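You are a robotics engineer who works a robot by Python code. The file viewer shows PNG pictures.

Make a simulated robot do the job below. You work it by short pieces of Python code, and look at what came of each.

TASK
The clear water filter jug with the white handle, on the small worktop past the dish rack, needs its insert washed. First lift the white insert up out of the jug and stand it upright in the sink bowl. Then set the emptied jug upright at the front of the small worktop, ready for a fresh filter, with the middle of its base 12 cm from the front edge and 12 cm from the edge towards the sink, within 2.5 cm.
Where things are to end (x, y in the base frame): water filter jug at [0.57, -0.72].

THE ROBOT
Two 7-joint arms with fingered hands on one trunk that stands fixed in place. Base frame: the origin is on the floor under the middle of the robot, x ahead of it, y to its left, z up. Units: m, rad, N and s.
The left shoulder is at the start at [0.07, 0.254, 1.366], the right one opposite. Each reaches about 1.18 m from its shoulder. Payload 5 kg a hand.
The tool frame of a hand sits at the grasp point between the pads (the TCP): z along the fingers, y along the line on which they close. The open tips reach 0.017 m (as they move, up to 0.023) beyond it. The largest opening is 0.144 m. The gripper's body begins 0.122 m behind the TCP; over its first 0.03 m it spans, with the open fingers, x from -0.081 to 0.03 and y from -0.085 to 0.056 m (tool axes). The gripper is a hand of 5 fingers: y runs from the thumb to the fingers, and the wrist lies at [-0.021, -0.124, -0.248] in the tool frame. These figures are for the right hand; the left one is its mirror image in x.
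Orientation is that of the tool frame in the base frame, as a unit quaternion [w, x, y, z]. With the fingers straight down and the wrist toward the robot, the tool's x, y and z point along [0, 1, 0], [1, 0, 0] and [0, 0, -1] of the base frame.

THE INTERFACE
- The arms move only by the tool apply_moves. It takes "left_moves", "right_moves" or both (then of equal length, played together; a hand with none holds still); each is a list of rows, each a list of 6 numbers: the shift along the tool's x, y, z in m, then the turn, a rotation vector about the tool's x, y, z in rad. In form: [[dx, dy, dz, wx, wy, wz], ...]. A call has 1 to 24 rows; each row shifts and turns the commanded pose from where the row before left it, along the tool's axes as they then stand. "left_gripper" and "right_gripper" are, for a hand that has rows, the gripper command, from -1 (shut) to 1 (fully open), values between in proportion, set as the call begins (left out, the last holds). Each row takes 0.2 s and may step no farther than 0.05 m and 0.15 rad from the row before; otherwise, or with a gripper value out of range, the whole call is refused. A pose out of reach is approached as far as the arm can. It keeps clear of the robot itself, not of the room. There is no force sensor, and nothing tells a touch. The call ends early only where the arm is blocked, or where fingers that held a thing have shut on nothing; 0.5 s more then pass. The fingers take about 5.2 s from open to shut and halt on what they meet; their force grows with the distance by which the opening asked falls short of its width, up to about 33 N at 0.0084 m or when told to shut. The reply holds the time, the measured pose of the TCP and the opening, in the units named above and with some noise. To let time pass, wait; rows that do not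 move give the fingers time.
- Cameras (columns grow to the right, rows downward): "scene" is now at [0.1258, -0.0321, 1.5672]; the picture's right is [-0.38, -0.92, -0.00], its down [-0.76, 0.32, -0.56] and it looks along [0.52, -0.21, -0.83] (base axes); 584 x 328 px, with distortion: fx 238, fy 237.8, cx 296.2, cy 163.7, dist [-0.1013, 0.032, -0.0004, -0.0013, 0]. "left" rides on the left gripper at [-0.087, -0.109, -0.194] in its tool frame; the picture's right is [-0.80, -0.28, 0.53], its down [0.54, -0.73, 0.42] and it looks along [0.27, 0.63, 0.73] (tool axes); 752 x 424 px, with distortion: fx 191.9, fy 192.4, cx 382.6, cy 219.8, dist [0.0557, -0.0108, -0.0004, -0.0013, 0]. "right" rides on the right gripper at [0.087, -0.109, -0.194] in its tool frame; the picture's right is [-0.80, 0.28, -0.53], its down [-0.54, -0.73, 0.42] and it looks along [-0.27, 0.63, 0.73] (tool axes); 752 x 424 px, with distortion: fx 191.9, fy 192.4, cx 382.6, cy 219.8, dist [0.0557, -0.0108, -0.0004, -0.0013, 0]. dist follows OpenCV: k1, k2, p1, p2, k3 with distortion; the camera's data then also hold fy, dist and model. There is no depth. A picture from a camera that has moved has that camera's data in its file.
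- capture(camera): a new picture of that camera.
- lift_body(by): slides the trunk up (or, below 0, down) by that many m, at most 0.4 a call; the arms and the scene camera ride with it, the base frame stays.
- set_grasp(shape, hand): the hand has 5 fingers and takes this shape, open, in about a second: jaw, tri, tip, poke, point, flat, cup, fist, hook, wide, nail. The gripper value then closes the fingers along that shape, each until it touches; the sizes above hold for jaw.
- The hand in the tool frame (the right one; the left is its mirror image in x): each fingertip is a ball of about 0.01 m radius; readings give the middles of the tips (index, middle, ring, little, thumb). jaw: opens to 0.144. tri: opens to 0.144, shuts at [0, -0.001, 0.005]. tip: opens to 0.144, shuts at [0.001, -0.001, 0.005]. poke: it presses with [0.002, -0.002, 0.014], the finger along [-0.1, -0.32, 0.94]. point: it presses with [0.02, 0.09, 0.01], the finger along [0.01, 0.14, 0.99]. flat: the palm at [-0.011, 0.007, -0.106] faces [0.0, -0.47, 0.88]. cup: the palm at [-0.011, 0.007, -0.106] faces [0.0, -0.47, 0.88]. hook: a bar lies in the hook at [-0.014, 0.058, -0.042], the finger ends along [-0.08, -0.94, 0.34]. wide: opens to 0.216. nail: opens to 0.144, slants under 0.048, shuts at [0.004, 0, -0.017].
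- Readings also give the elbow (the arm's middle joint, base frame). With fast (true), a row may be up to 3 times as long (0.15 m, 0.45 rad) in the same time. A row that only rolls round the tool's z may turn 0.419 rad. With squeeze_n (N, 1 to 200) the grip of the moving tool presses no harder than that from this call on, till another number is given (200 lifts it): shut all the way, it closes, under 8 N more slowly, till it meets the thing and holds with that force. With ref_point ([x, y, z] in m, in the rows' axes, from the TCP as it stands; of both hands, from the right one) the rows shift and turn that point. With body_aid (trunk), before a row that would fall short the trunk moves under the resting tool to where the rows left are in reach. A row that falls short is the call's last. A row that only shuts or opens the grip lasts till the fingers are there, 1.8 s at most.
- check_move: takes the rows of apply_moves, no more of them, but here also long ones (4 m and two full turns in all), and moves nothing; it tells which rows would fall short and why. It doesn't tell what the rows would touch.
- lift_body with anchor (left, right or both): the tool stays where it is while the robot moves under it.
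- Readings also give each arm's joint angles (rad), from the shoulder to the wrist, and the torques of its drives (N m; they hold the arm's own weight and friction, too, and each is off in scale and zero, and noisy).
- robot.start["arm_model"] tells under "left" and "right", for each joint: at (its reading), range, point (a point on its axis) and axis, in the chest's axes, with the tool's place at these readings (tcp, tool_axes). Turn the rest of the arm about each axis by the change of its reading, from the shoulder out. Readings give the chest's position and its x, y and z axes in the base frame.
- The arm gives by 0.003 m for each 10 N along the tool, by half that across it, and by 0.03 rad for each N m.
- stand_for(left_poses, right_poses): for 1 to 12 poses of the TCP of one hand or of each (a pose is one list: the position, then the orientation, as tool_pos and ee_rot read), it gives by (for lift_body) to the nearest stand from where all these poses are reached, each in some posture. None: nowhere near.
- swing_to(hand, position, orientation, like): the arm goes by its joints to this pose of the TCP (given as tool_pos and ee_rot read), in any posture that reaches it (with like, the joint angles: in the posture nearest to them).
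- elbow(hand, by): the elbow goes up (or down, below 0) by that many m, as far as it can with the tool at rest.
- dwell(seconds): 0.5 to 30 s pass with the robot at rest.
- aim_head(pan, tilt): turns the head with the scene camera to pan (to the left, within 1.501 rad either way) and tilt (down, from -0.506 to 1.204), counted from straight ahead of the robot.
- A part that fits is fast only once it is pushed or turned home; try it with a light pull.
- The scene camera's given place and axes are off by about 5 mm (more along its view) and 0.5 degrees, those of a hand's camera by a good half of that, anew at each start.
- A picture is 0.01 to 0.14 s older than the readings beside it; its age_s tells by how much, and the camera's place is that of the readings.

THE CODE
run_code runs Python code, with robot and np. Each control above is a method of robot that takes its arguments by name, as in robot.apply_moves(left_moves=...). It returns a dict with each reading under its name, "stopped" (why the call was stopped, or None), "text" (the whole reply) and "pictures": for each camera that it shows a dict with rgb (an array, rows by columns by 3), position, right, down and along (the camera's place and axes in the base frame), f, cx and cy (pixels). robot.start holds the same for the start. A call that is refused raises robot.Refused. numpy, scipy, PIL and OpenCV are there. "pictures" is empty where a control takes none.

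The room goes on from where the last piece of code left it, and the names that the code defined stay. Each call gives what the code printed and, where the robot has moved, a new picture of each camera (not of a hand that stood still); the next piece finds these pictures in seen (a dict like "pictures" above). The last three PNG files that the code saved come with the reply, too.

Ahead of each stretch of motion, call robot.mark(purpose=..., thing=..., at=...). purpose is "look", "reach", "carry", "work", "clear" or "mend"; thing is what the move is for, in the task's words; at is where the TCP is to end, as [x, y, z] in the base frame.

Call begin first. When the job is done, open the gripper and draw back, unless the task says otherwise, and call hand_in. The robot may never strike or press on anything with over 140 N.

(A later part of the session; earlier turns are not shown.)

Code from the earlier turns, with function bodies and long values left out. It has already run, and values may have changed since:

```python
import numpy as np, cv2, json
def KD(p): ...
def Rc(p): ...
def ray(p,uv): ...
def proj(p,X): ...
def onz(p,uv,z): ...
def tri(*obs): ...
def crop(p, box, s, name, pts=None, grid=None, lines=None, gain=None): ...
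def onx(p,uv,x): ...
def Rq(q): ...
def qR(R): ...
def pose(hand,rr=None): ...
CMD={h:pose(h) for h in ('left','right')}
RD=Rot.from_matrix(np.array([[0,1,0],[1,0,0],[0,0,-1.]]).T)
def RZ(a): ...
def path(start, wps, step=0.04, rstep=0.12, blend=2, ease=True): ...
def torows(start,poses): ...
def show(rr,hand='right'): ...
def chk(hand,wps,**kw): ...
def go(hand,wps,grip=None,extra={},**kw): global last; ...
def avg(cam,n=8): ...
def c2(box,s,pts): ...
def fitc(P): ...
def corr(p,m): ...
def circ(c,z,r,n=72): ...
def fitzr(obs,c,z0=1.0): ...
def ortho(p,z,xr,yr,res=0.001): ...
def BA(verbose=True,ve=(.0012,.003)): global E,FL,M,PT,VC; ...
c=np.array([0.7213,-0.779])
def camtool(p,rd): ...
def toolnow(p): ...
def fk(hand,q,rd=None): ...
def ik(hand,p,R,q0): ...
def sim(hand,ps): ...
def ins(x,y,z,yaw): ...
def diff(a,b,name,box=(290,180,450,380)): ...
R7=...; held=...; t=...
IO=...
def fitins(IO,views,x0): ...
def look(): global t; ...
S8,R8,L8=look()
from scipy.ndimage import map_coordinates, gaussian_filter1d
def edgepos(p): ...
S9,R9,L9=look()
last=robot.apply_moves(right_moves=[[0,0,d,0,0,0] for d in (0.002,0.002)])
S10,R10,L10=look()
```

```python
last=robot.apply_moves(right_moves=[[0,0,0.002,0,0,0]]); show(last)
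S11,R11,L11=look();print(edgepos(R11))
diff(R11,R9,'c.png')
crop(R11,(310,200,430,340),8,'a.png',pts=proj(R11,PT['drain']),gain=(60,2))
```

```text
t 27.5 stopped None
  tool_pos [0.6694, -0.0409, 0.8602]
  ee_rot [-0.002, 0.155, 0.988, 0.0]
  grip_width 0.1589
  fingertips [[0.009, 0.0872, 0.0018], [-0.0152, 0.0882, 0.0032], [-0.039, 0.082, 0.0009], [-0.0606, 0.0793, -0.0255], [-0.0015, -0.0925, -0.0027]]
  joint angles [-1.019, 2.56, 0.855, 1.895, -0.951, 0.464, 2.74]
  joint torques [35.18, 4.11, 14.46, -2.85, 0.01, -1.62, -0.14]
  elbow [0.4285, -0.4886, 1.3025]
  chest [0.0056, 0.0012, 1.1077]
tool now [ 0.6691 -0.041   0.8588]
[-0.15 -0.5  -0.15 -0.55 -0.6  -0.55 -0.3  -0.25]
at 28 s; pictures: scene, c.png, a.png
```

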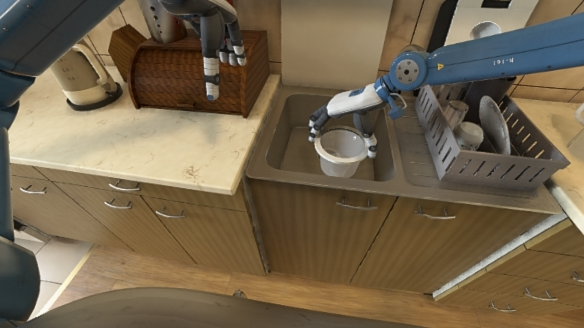

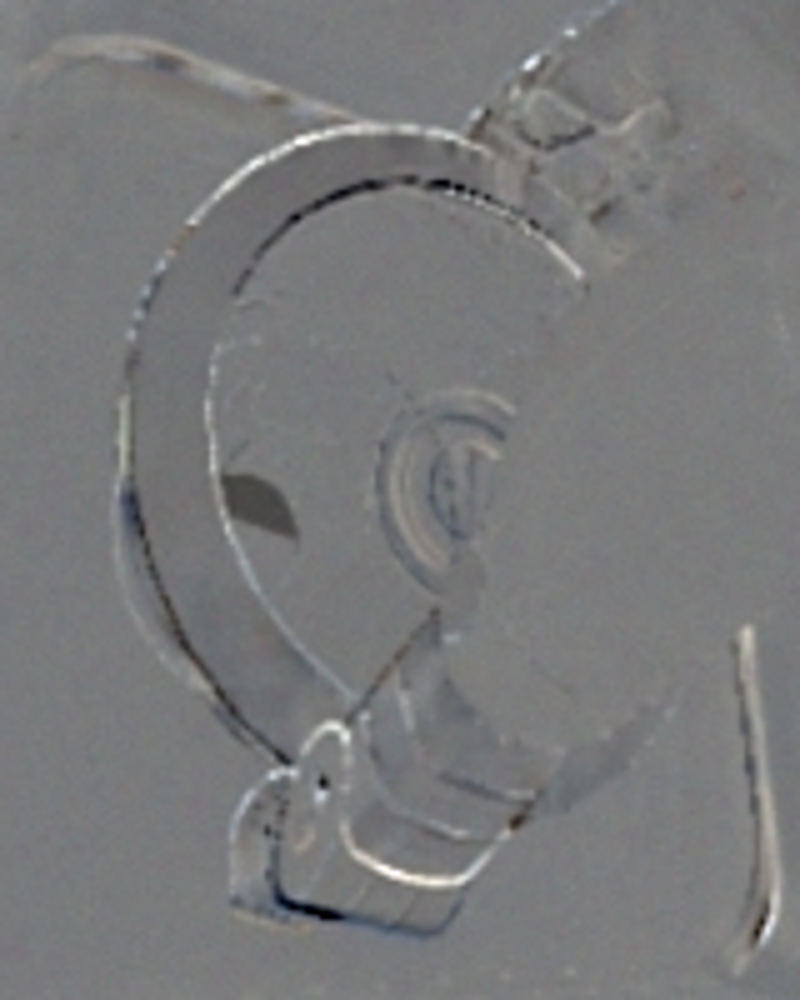

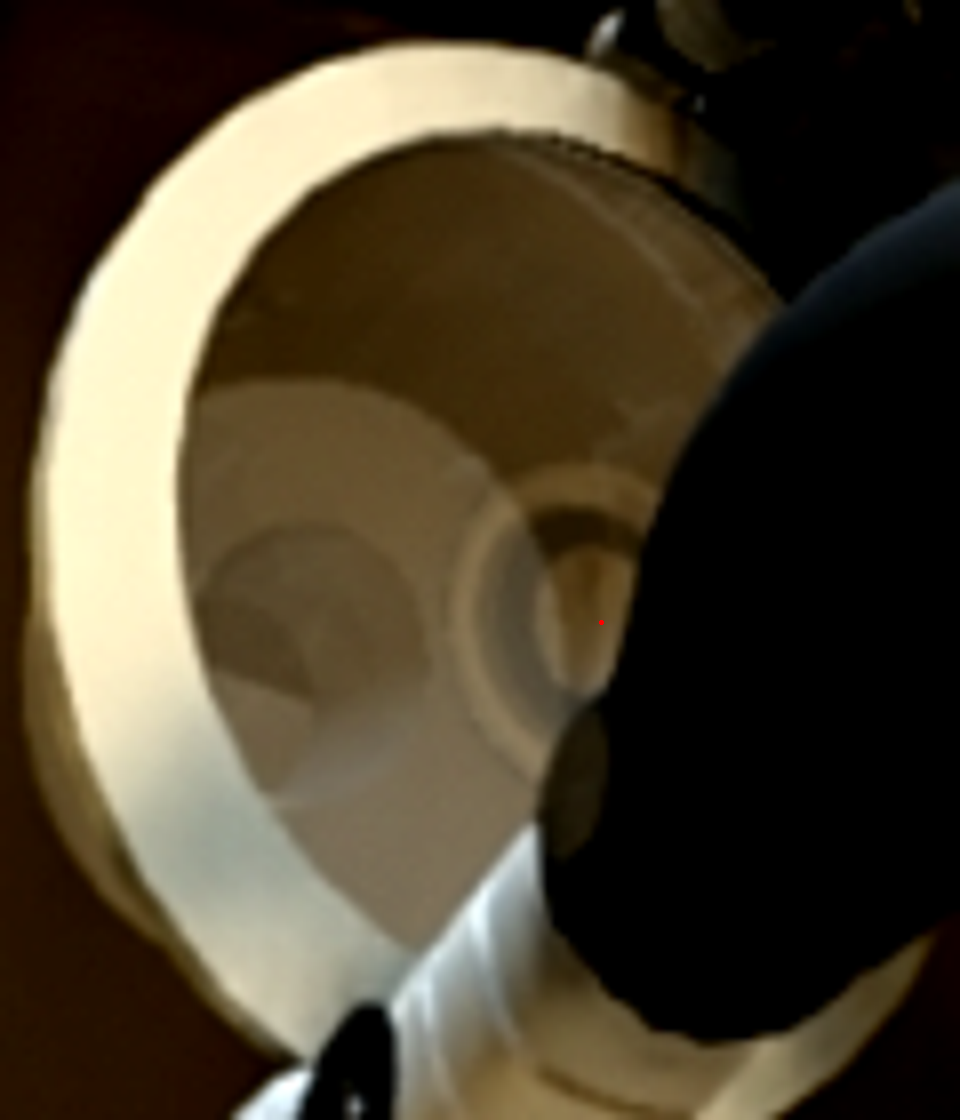

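```python
robot.mark(purpose="clear",thing="white insert",at=[0.669,-0.041,1.118])
last=robot.apply_moves(right_moves=[[0]*6],right_gripper=0.8); show(last)
S12,R12,L12=look();print(edgepos(R12))
crop(S12,(280,90,400,215),9,'b.png',gain=(20,1.4))
crop(R12,(290,180,450,400),5,'a.png')
crop(L12,(480,120,690,280),5,'c.png')
```

```text
t 29.3 stopped None
  tool_pos [0.6699, -0.0411, 0.8582]
  ee_rot [-0.001, 0.155, 0.988, -0.001]
  grip_width 0.1945
  fingertips [[0.0091, 0.1067, -0.0136], [-0.0167, 0.1083, -0.0131], [-0.0392, 0.1087, -0.0177], [-0.062, 0.1038, -0.0451], [0.0, -0.1098, -0.0134]]
  joint angles [-1.021, 2.56, 0.855, 1.894, -0.951, 0.466, 2.74]
  joint torques [37.98, 4.45, 15.91, -3.39, 0.14, -1.87, -0.06]
  elbow [0.4285, -0.4886, 1.3025]
  chest [0.006, 0.0013, 1.1076]
tool now [ 0.6704 -0.0409  0.8589]
[-0.   -0.35 -0.35 -0.8  -0.6  -0.55 -0.2   0.05]
at 29 s; pictures: scene, right, b.png, a.png, c.png
```

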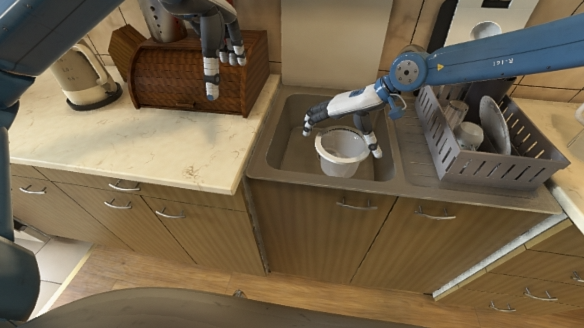

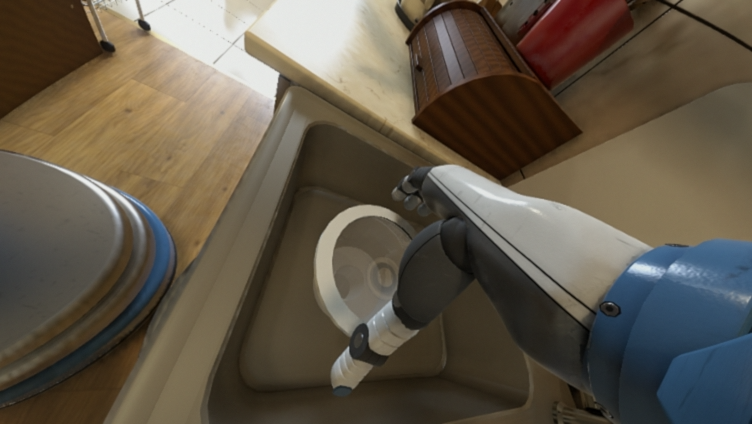

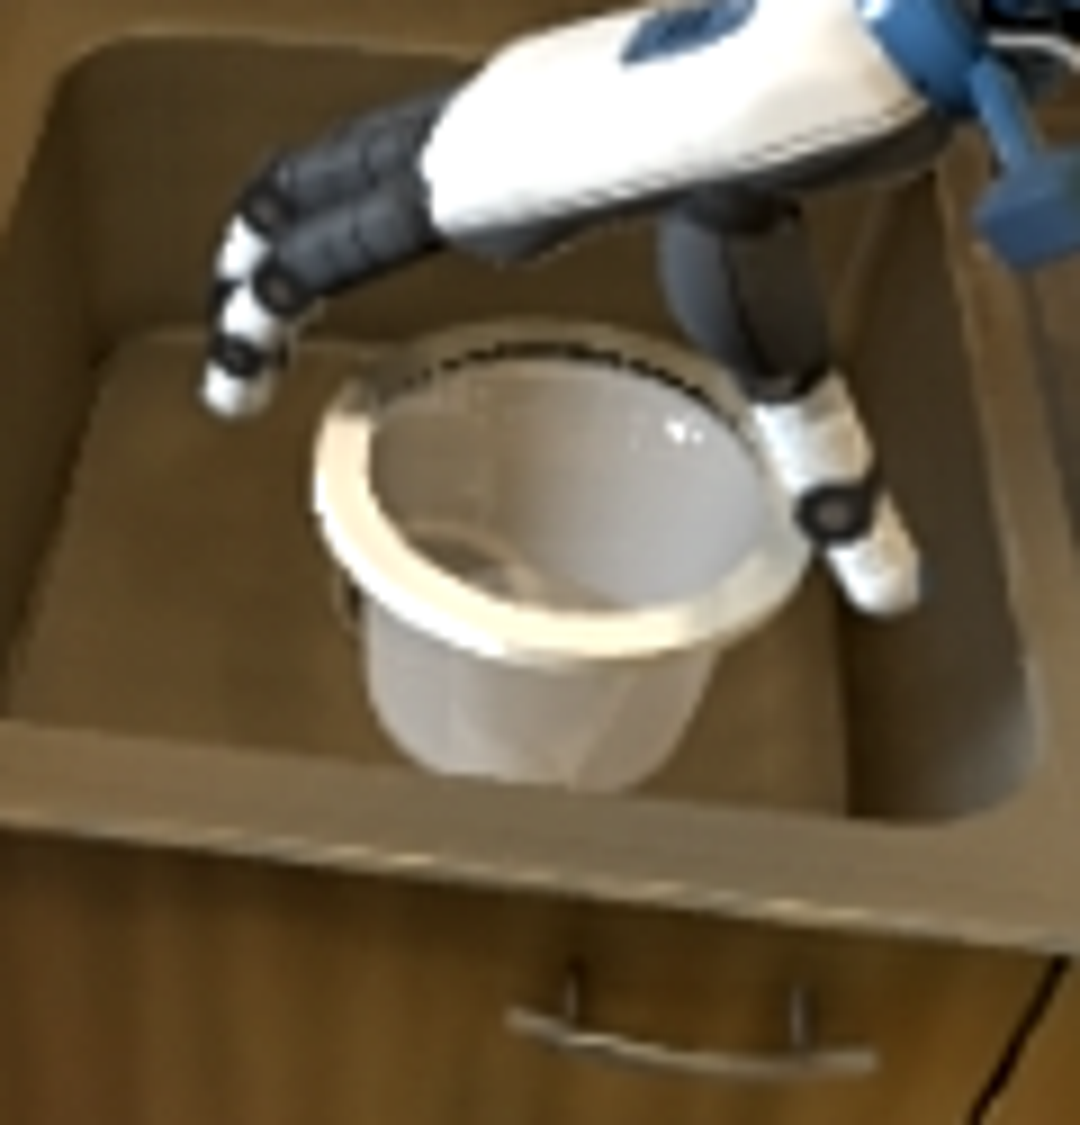

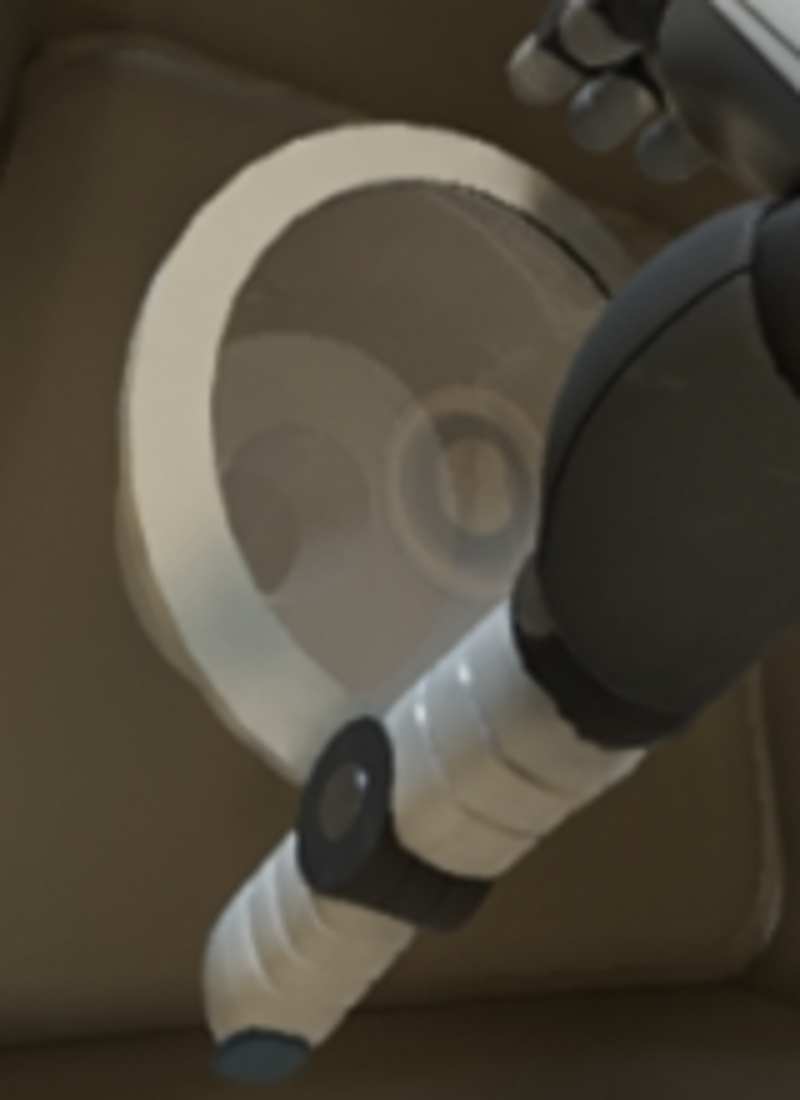

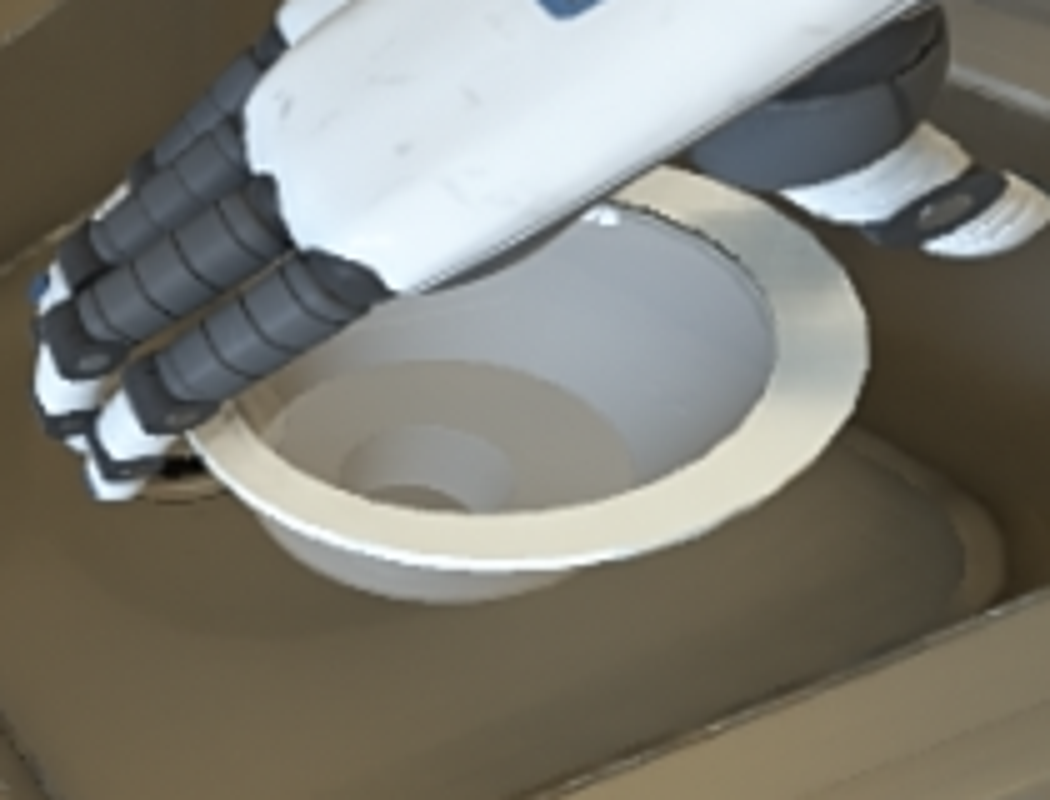

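```python
import copy
def simq(ps,q):
    out=[]
    for p,R in ps:
        q,e=ik('right',p,R,q);out.append((q,e))
    return out
keep=last
for up in (0.258,0.20):
  for yaw,yaw2 in ((-20,-20),(-20,-5)):
    last=dict(keep);last['chest position']=np.array(keep['chest position'])+[0,0,up]
    st=(np.array([0.67,-0.041,0.858+up]),RZ(72)*RD)
    q=np.array(keep['right_joint angles']);print(up,yaw,yaw2)
    for seg in ([ins(0.67,-0.12,1.16,66),ins(0.66,-0.3,1.19,48),ins(0.67,-0.5,1.19,22),ins(0.70,-0.69,1.175,-5),ins(c[0],c[1],1.14,yaw)],[ins(c[0],c[1],1.08,yaw)],[ins(c[0],c[1],1.11,yaw),ins(0.571,-0.723,1.11,yaw2),ins(0.571,-0.723,1.08,yaw2)],[ins(0.571,-0.723,1.18,yaw2)]):
        ps=path(st,seg);o=simq(ps,q);q=o[-1][0];st=ps[-1]
        print('  ',q.round(2),'maxerr',round(max(e for _,e in o),2),'max j7',max(x[6] for x,_ in o).round(2),'min|j6|',min(abs(x[5]) for x,_ in o).round(2))
last=keep
```

```text
0.258 -20 -20
   [-0.57  2.34 -0.3   1.41 -0.44  0.3   3.  ] maxerr 0.01 max j7 3.0 min|j6| 0.3
   [-0.67  2.31 -0.26  1.41 -0.45  0.21  3.  ] maxerr 0.0 max j7 3.0 min|j6| 0.21
   [-0.33  2.38 -0.62  1.88 -0.47 -0.04  2.98] maxerr 0.0 max j7 3.0 min|j6| 0.01
   [-0.16  2.47 -0.65  1.88 -0.46  0.14  2.99] maxerr 0.0 max j7 2.99 min|j6| 0.01
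0.258 -20 -5
   [-0.57  2.34 -0.3   1.41 -0.44  0.3   3.  ] maxerr 0.01 max j7 3.0 min|j6| 0.3
   [-0.67  2.31 -0.26  1.41 -0.45  0.21  3.  ] maxerr 0.0 max j7 3.0 min|j6| 0.21
   [-0.14  2.19 -0.61  1.82 -0.61  0.16  2.74] maxerr 0.0 max j7 3.0 min|j6| 0.16
   [ 0.    2.28 -0.62  1.81 -0.57  0.33  2.75] maxerr 0.0 max j7 2.75 min|j6| 0.19
0.2 -20 -20
   [-0.49  2.38 -0.32  1.4  -0.43  0.38  3.  ] maxerr 0.01 max j7 3.0 min|j6| 0.38
   [-0.57  2.34 -0.3   1.41 -0.44  0.29  3.  ] maxerr 0.0 max j7 3.0 min|j6| 0.29
   [-0.22  2.43 -0.64  1.89 -0.47  0.06  2.99] maxerr 0.0 max j7 3.0 min|j6| 0.06
   [-0.08  2.52 -0.64  1.85 -0.44  0.26  2.99] maxerr 0.0 max j7 2.99 min|j6| 0.1
0.2 -20 -5
   [-0.49  2.38 -0.32  1.4  -0.43  0.38  3.  ] maxerr 0.01 max j7 3.0 min|j6| 0.38
   [-0.57  2.34 -0.3   1.41 -0.44  0.29  3.  ] maxerr 0.0 max j7 3.0 min|j6| 0.29
   [-0.05  2.25 -0.62  1.82 -0.58  0.25  2.74] maxerr 0.0 max j7 3.0 min|j6| 0.25
   [ 0.06  2.34 -0.6   1.78 -0.54  0.43  2.75] maxerr 0.0 max j7 2.75 min|j6| 0.28
at 29 s; pictures: none, as the robot has not moved
```

```python
robot.mark(purpose="clear",thing="white insert",at=[0.67,-0.041,1.078])
last=robot.lift_body(by=0.22); show(last)
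robot.mark(purpose="look",thing="water filter jug",at=[0.67,-0.041,1.078])
last=robot.aim_head(pan=-0.5,tilt=0.7); show(last)
S13,R13,L13=look()
u=proj(S13,[c[0],c[1],0.99])[0].round().astype(int);print(u)
bx=(u[0]-45,u[1]-45,u[0]+45,u[1]+45)
crop(S13,bx,12,'a.png',gain=(40,1.3),lines=[proj(S13,circ(c,z,rr)) for z,rr in [(0.877,0.063)]])
crop(S13,bx,12,'b.png',gain=(40,1.3),lines=[proj(S13,circ(c,z,rr)) for z,rr in [(1.106,0.072)]])
```

```text
t 32.5 stopped None
  tool_pos [0.6711, -0.0401, 1.0766]
  ee_rot [-0.001, 0.155, 0.988, -0.001]
  grip_width 0.1945
  fingertips [[0.0091, 0.1067, -0.0136], [-0.0167, 0.1083, -0.0131], [-0.0392, 0.1087, -0.0177], [-0.063, 0.1038, -0.0464], [0.0, -0.1098, -0.0134]]
  joint angles [-1.021, 2.557, 0.86, 1.897, -0.958, 0.469, 2.747]
  joint torques [37.86, 3.48, 16.07, -2.62, 0.21, -1.85, -0.06]
  elbow [0.4297, -0.489, 1.5179]
  chest [0.0077, 0.0003, 1.3255]
t 34.0 stopped None
  tool_pos [0.6707, -0.0402, 1.0771]
  ee_rot [-0.001, 0.155, 0.988, -0.001]
  grip_width 0.1945
  fingertips [[0.0091, 0.1067, -0.0136], [-0.0167, 0.1083, -0.0131], [-0.0392, 0.1087, -0.0177], [-0.063, 0.1038, -0.0464], [0.0, -0.1098, -0.0134]]
  joint angles [-1.021, 2.557, 0.86, 1.897, -0.958, 0.469, 2.747]
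  joint torques [37.57, 3.7, 15.89, -2.95, 0.14, -1.94, -0.1]
  elbow [0.4295, -0.4895, 1.5194]
  chest [0.0074, 0.0002, 1.3255]
tool now [ 0.6697 -0.041   1.0782]
[379 131]
at 34 s; pictures: scene, right, left, a.png, b.png
```

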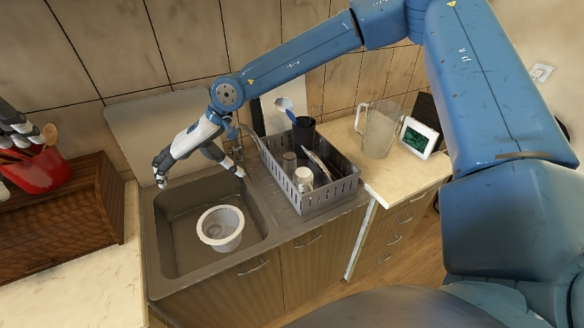

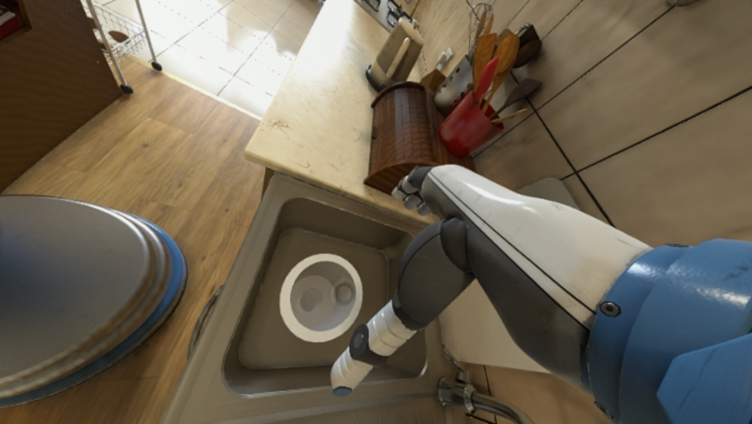

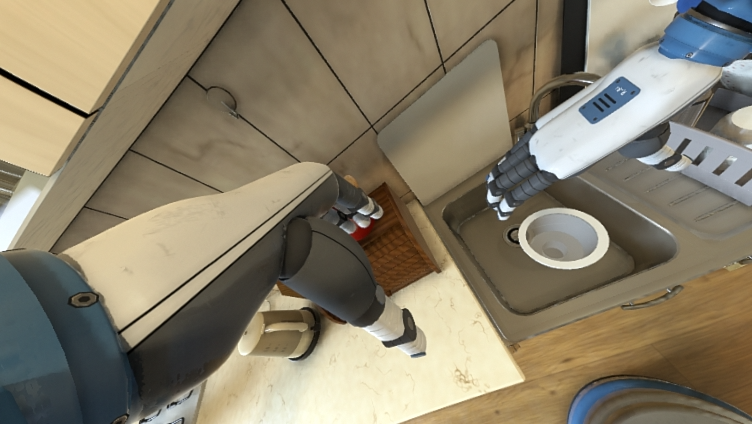

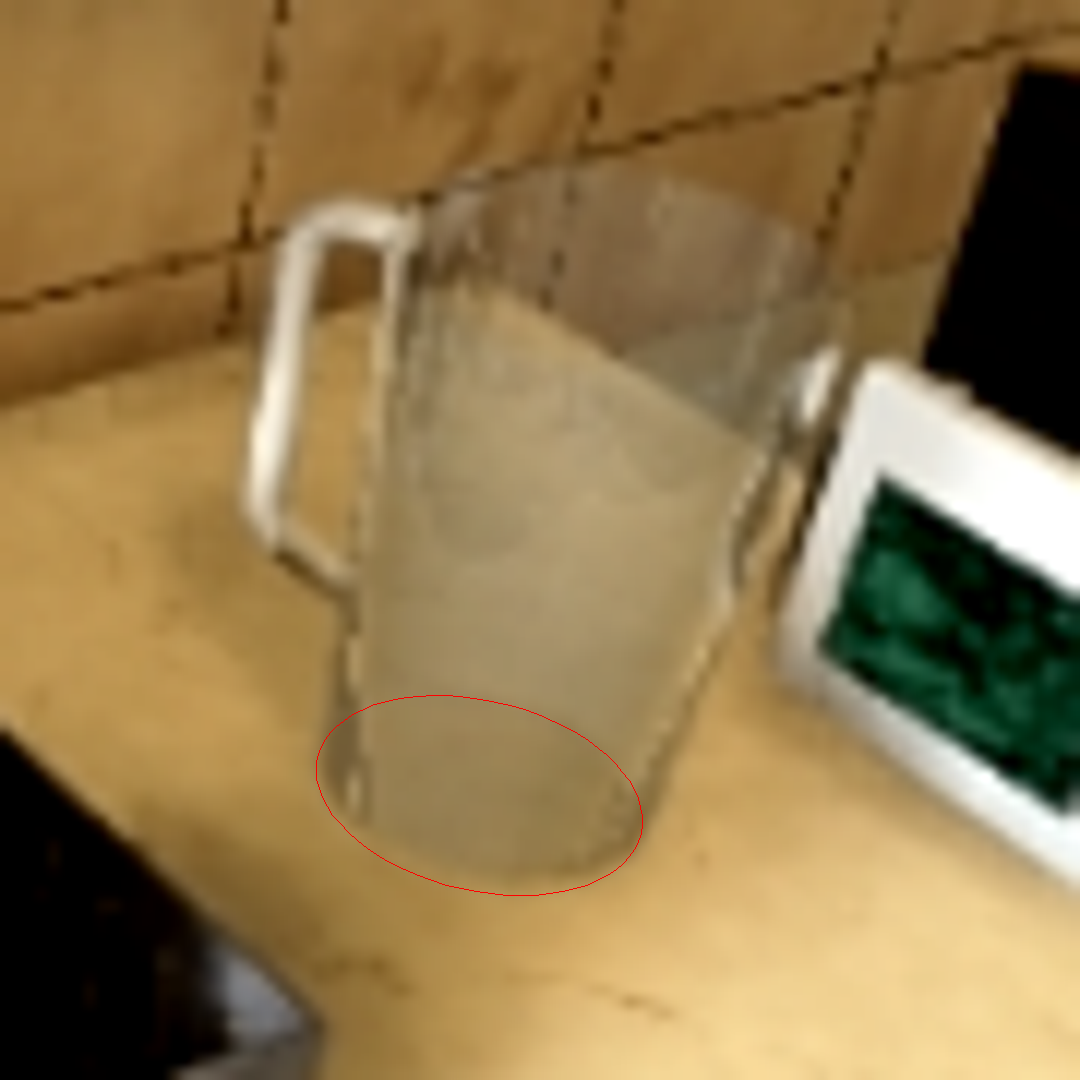

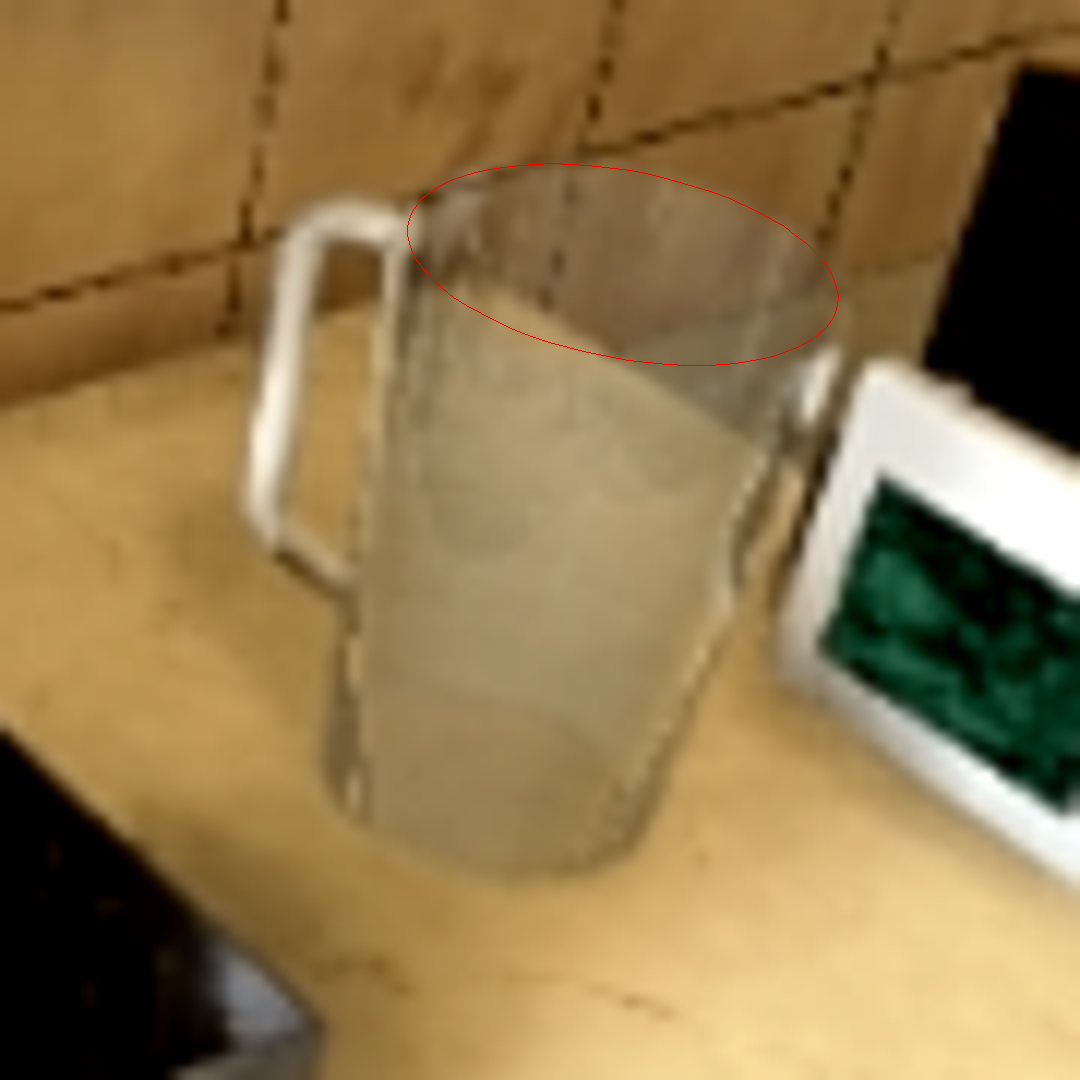

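```python
CMD['right']=(np.array([0.670,-0.0405,1.0775]),RZ(72)*RD)
w=[ins(0.67,-0.11,1.145,66),ins(0.65,-0.3,1.185,48),ins(0.655,-0.5,1.19,23),ins(0.695,-0.69,1.175,-4),ins(c[0],c[1],1.145,-20)]
tx=chk('right',w,step=0.048,rstep=0.14);print(tx)
if tx.startswith('every row'):
    robot.mark(purpose="reach",thing="water filter jug",at=[0.723,-0.773,1.09])
    r=go('right',w,grip=0.68,step=0.048,rstep=0.14)
    S14,R14,L14=look()
    crop(R14,(280,180,440,350),7,'a.png',gain=(50,1.5),lines=[proj(R14,circ(c,z,rr)) for z,rr in [(1.106,0.072),(0.88,0.061)]])
    crop(R14,(280,180,440,350),7,'b.png',gain=(70,2))
```

```text
every row is in reach
right fingertips at the last pose, as now bent (base frame): [[0.828, -0.801, 1.16], [0.821, -0.824, 1.159], [0.813, -0.846, 1.164], [0.801, -0.867, 1.192], [0.621, -0.735, 1.159]]
rows 18 err [ 0.0023 -0.0019 -0.0006] [-0.002 -0.001 -0.008]
t 38.8 stopped None
  tool_pos [0.7255, -0.7751, 1.1444]
  ee_rot [0.001, 0.817, 0.577, 0.0]
  grip_width 0.1806
  fingertips [[0.0094, 0.0999, -0.0078], [-0.0162, 0.1006, -0.007], [-0.0386, 0.1006, -0.0133], [-0.061, 0.098, -0.0411], [0.0003, -0.1016, -0.0093]]
  joint angles [-0.496, 2.403, -0.358, 1.428, -0.318, 0.34, 2.908]
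  joint torques [29.3, 32.79, 6.8, -12.82, -0.09, -1.97, -0.09]
  elbow [0.2602, -0.5758, 1.6081]
  chest [0.0065, -0.0014, 1.3281]
tool now [ 0.7256 -0.7765  1.1446]
at 39 s; pictures: scene, right, a.png, b.png
```

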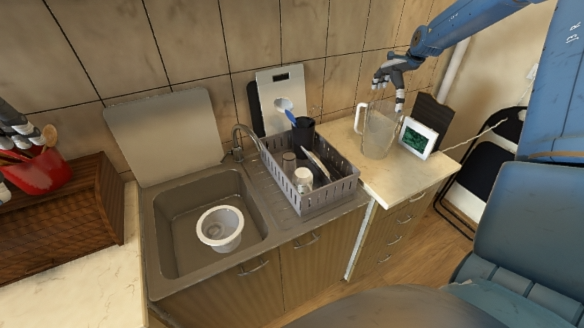

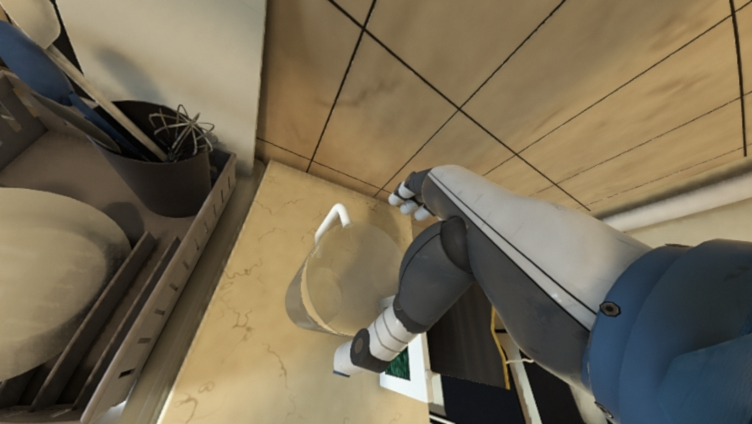

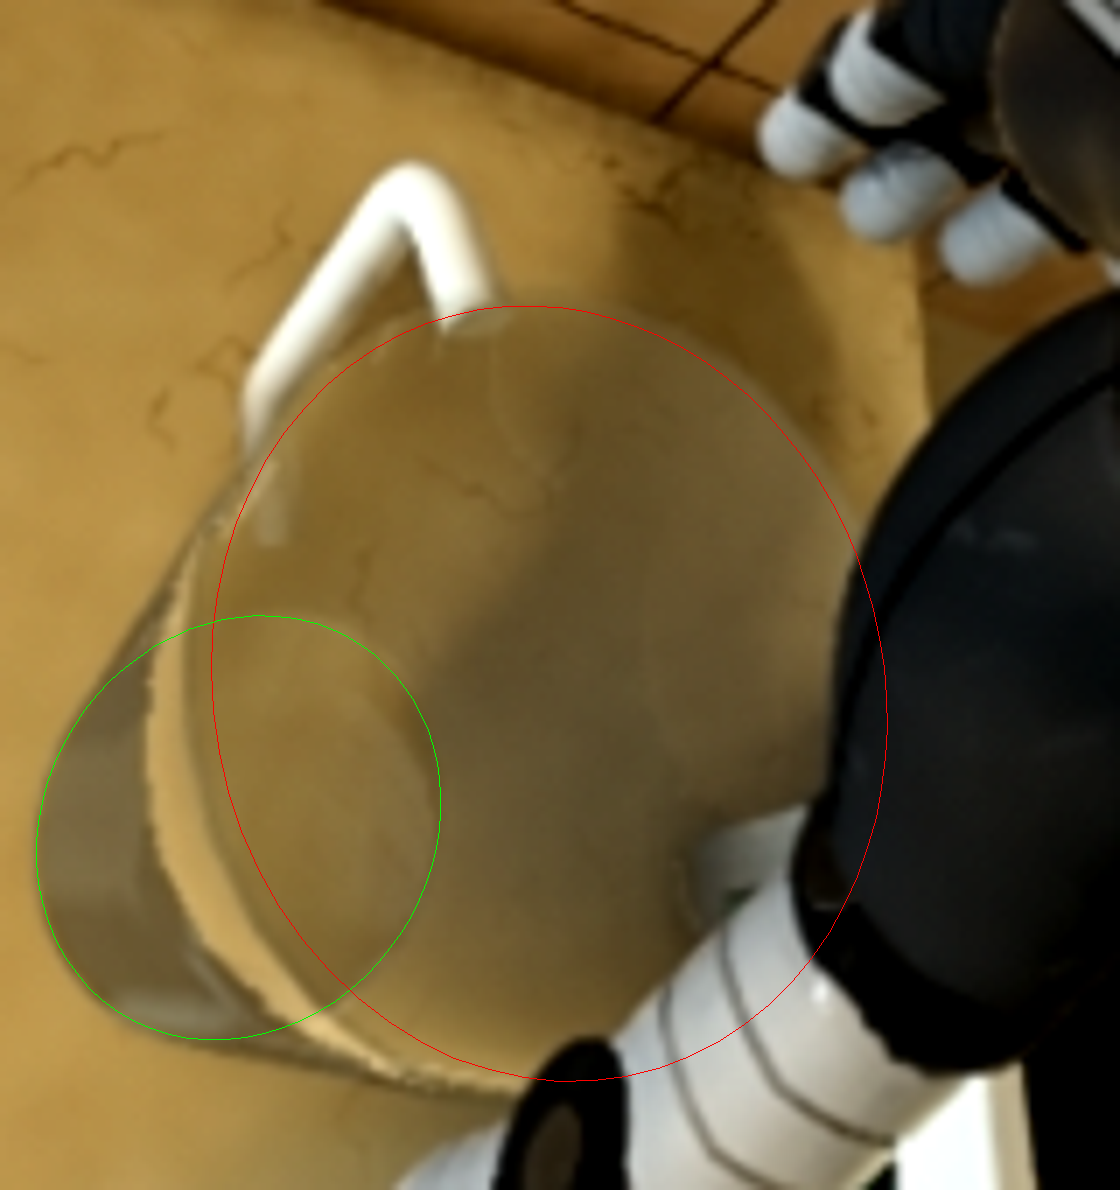

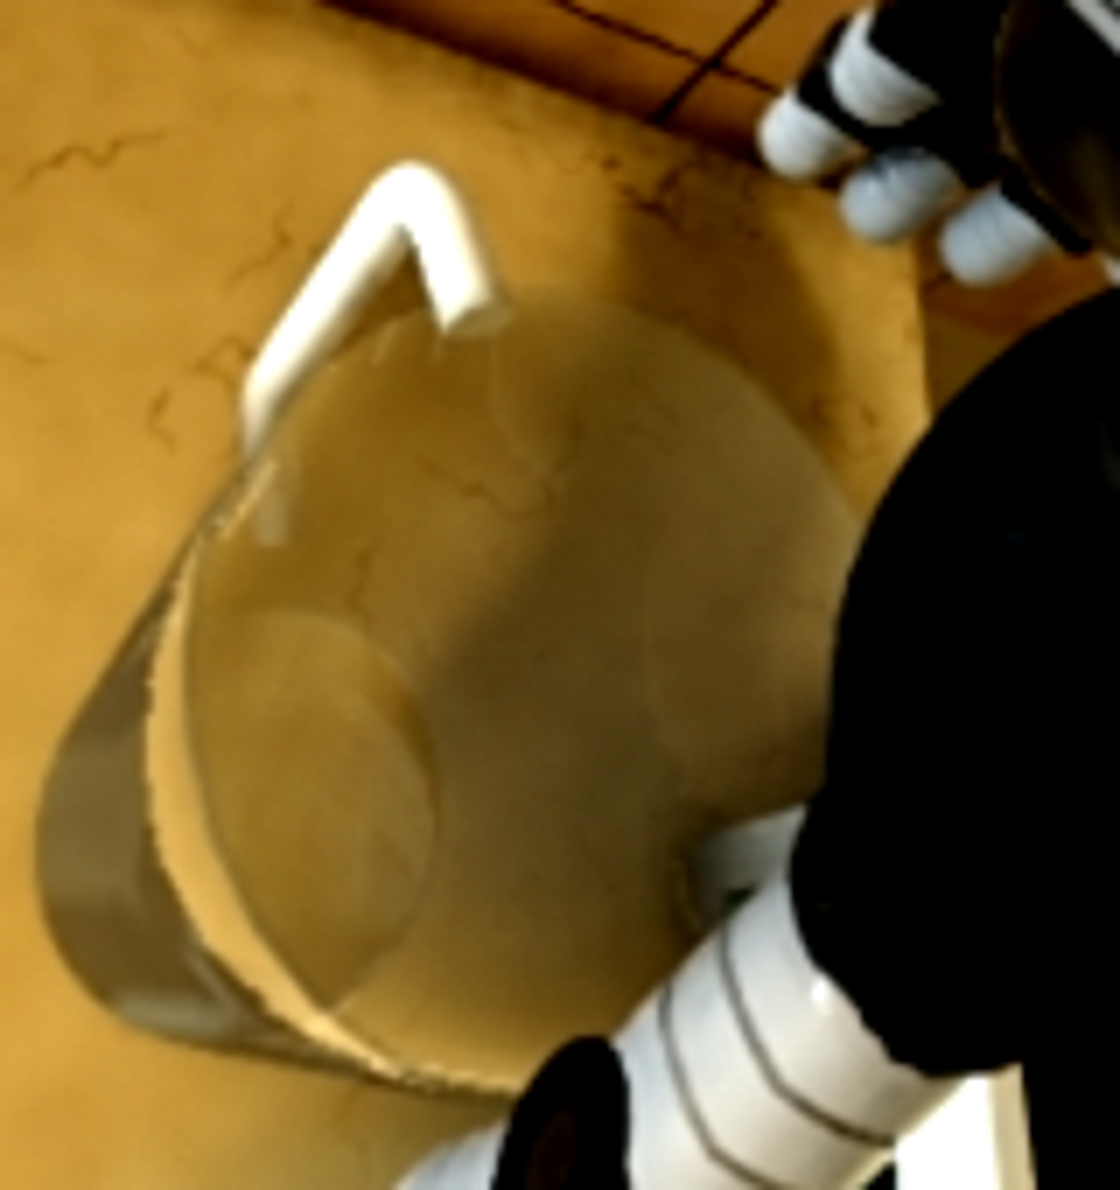

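```python
r=go('right',[ins(c[0]-0.002,c[1]+0.001,1.088,-20)],step=0.02)
t=toolnow(robot.capture(camera='right')['pictures']['right']);print(t[0])
if r['stopped'] is None and np.abs(t[0]-ins(c[0],c[1],1.089,-20)[0]).max()<0.006:
    last=robot.apply_moves(right_moves=[[0]*6],right_gripper=0.17,squeeze_n=20); show(last)
S15,R15,L15=look()
crop(R15,(280,170,450,380),6,'a.png',gain=(40,1.3),lines=[proj(R15,circ(c,z,rr)) for z,rr in [(1.106,0.072),(0.88,0.061)]])
crop(S15,(334,60,434,176),9,'b.png')
```

```text
rows 4 err [ 0.0019  0.0003 -0.0002] [ 0.001 -0.002 -0.008]
t 40.0 stopped None
  tool_pos [0.7231, -0.7719, 1.0878]
  ee_rot [0.0, 0.817, 0.577, -0.001]
  grip_width 0.1806
  fingertips [[0.0094, 0.0999, -0.0078], [-0.0162, 0.1006, -0.007], [-0.0386, 0.1006, -0.0133], [-0.061, 0.098, -0.0411], [0.0003, -0.1016, -0.0093]]
  joint angles [-0.581, 2.4, -0.363, 1.456, -0.164, 0.241, 2.775]
  joint torques [30.43, 31.4, 5.63, -11.97, -0.14, -1.9, -0.06]
  elbow [0.2799, -0.5785, 1.5918]
  chest [0.0063, -0.0019, 1.3268]
[ 0.72297221 -0.77153856  1.08662089]
t 41.8 stopped None
  tool_pos [0.7236, -0.7731, 1.0895]
  ee_rot [0.001, 0.817, 0.577, 0.0]
  grip_width 0.1497
  fingertips [[0.0092, 0.0868, 0.0021], [-0.0157, 0.0803, 0.0055], [-0.0394, 0.078, -0.0002], [-0.061, 0.0771, -0.0254], [0.0002, -0.0856, 0.0001]]
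  joint angles [-0.581, 2.398, -0.363, 1.452, -0.164, 0.243, 2.775]
  joint torques [28.61, 29.36, 4.73, -10.58, -0.14, -1.29, -0.11]
  elbow [0.2799, -0.5785, 1.5918]
  chest [0.0062, -0.0015, 1.3268]
tool now [ 0.7233 -0.7742  1.0878]
at 42 s; pictures: scene, right, a.png, b.png
```

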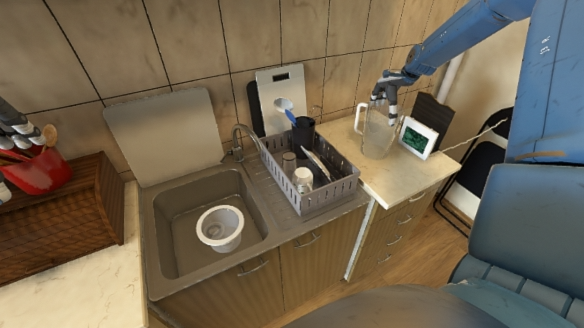

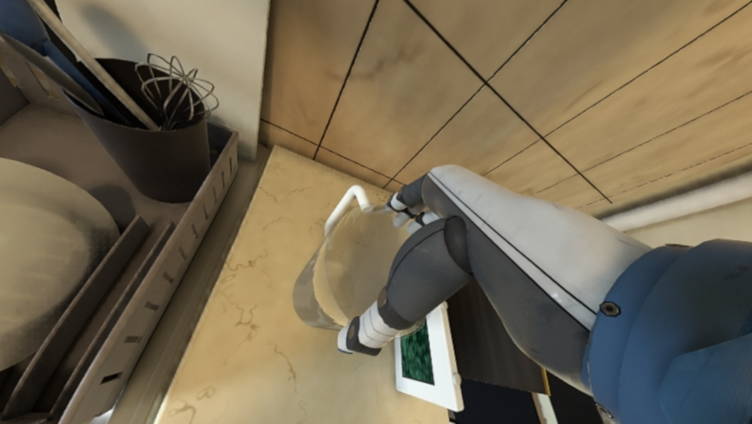

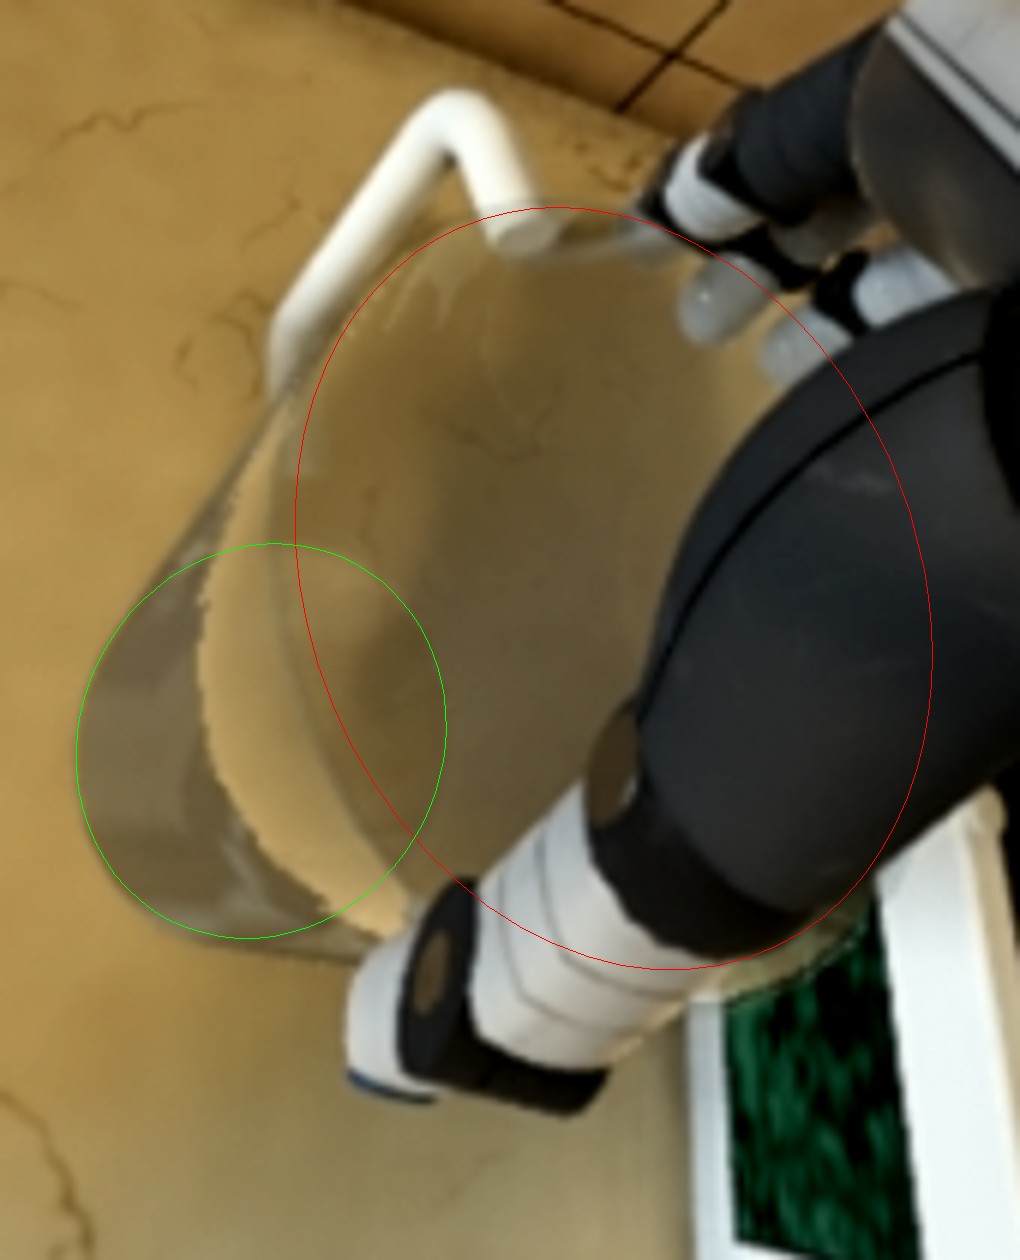

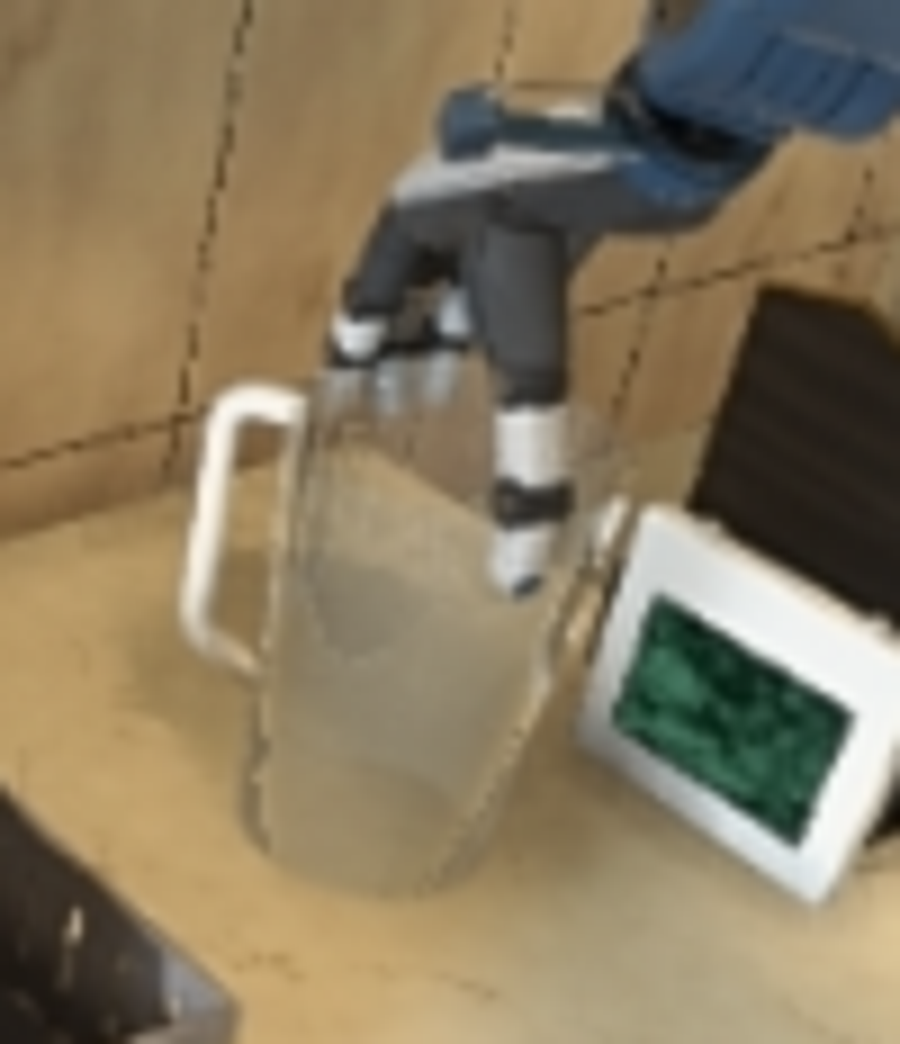

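```python
T=np.array([0.571,-0.723]); G15=(t[0].copy(),t[1]); offj=t[1].inv().apply(np.r_[c,t[0][2]]-t[0]);print(offj)
w=[ins(c[0]-0.002,c[1]+0.001,1.108,-20),ins(c[0]-0.02,c[1]+0.008,1.115,-19),ins(T[0]+0.012,T[1]-0.004,1.113,-13),ins(T[0]-0.002,T[1]+0.001,1.10,-12)]
tx=chk('right',w,step=0.018);print(tx)
if tx.startswith('every row'):
    robot.mark(purpose="carry",thing="water filter jug",at=[0.572,-0.717,1.088])
    r=go('right',w,step=0.018)
    S16,R16,L16=look()
    def heldj(p): return [proj(p,t[0]+t[1].apply(circ(offj,G15[0][2]-z,rr))) for z,rr in [(1.106,0.072),(0.88,0.061)]]
    crop(R16,(280,170,450,380),6,'a.png',gain=(40,1.3),lines=heldj(R16))
    crop(S16,(350,80,450,200),9,'b.png',lines=heldj(S16)+[proj(S16,circ(T,0.878,0.061))])
    print(t[0]+t[1].apply(offj))
```

```text
[-5.23984872e-03 -2.91688930e-04  1.06864999e-05]
every row is in reach
right fingertips at the last pose, as now bent (base frame): [[0.658, -0.725, 1.099], [0.646, -0.748, 1.096], [0.64, -0.77, 1.101], [0.634, -0.791, 1.126], [0.487, -0.698, 1.101]]
rows 12 err [ 0.0031 -0.0007  0.0007] [0.004 0.001 0.002]
t 45.3 stopped None
  tool_pos [0.5732, -0.7167, 1.1007]
  ee_rot [-0.002, 0.778, 0.629, -0.001]
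  grip_width 0.1505
  fingertips [[0.0095, 0.0843, 0.0035], [-0.0157, 0.0803, 0.0055], [-0.0391, 0.0784, 0.0014], [-0.061, 0.0771, -0.0254], [0.0, -0.0849, -0.0001]]
  joint angles [-0.15, 2.388, -0.653, 1.878, -0.22, 0.136, 2.578]
  joint torques [20.67, 37.21, 9.01, -9.71, 0.05, -1.96, -0.06]
  elbow [0.1476, -0.5898, 1.6468]
  chest [0.0061, -0.0007, 1.3279]
tool now [ 0.5722 -0.7166  1.1003]
[ 0.57077411 -0.72170751  1.10032469]
at 45 s; pictures: scene, right, a.png, b.png
```

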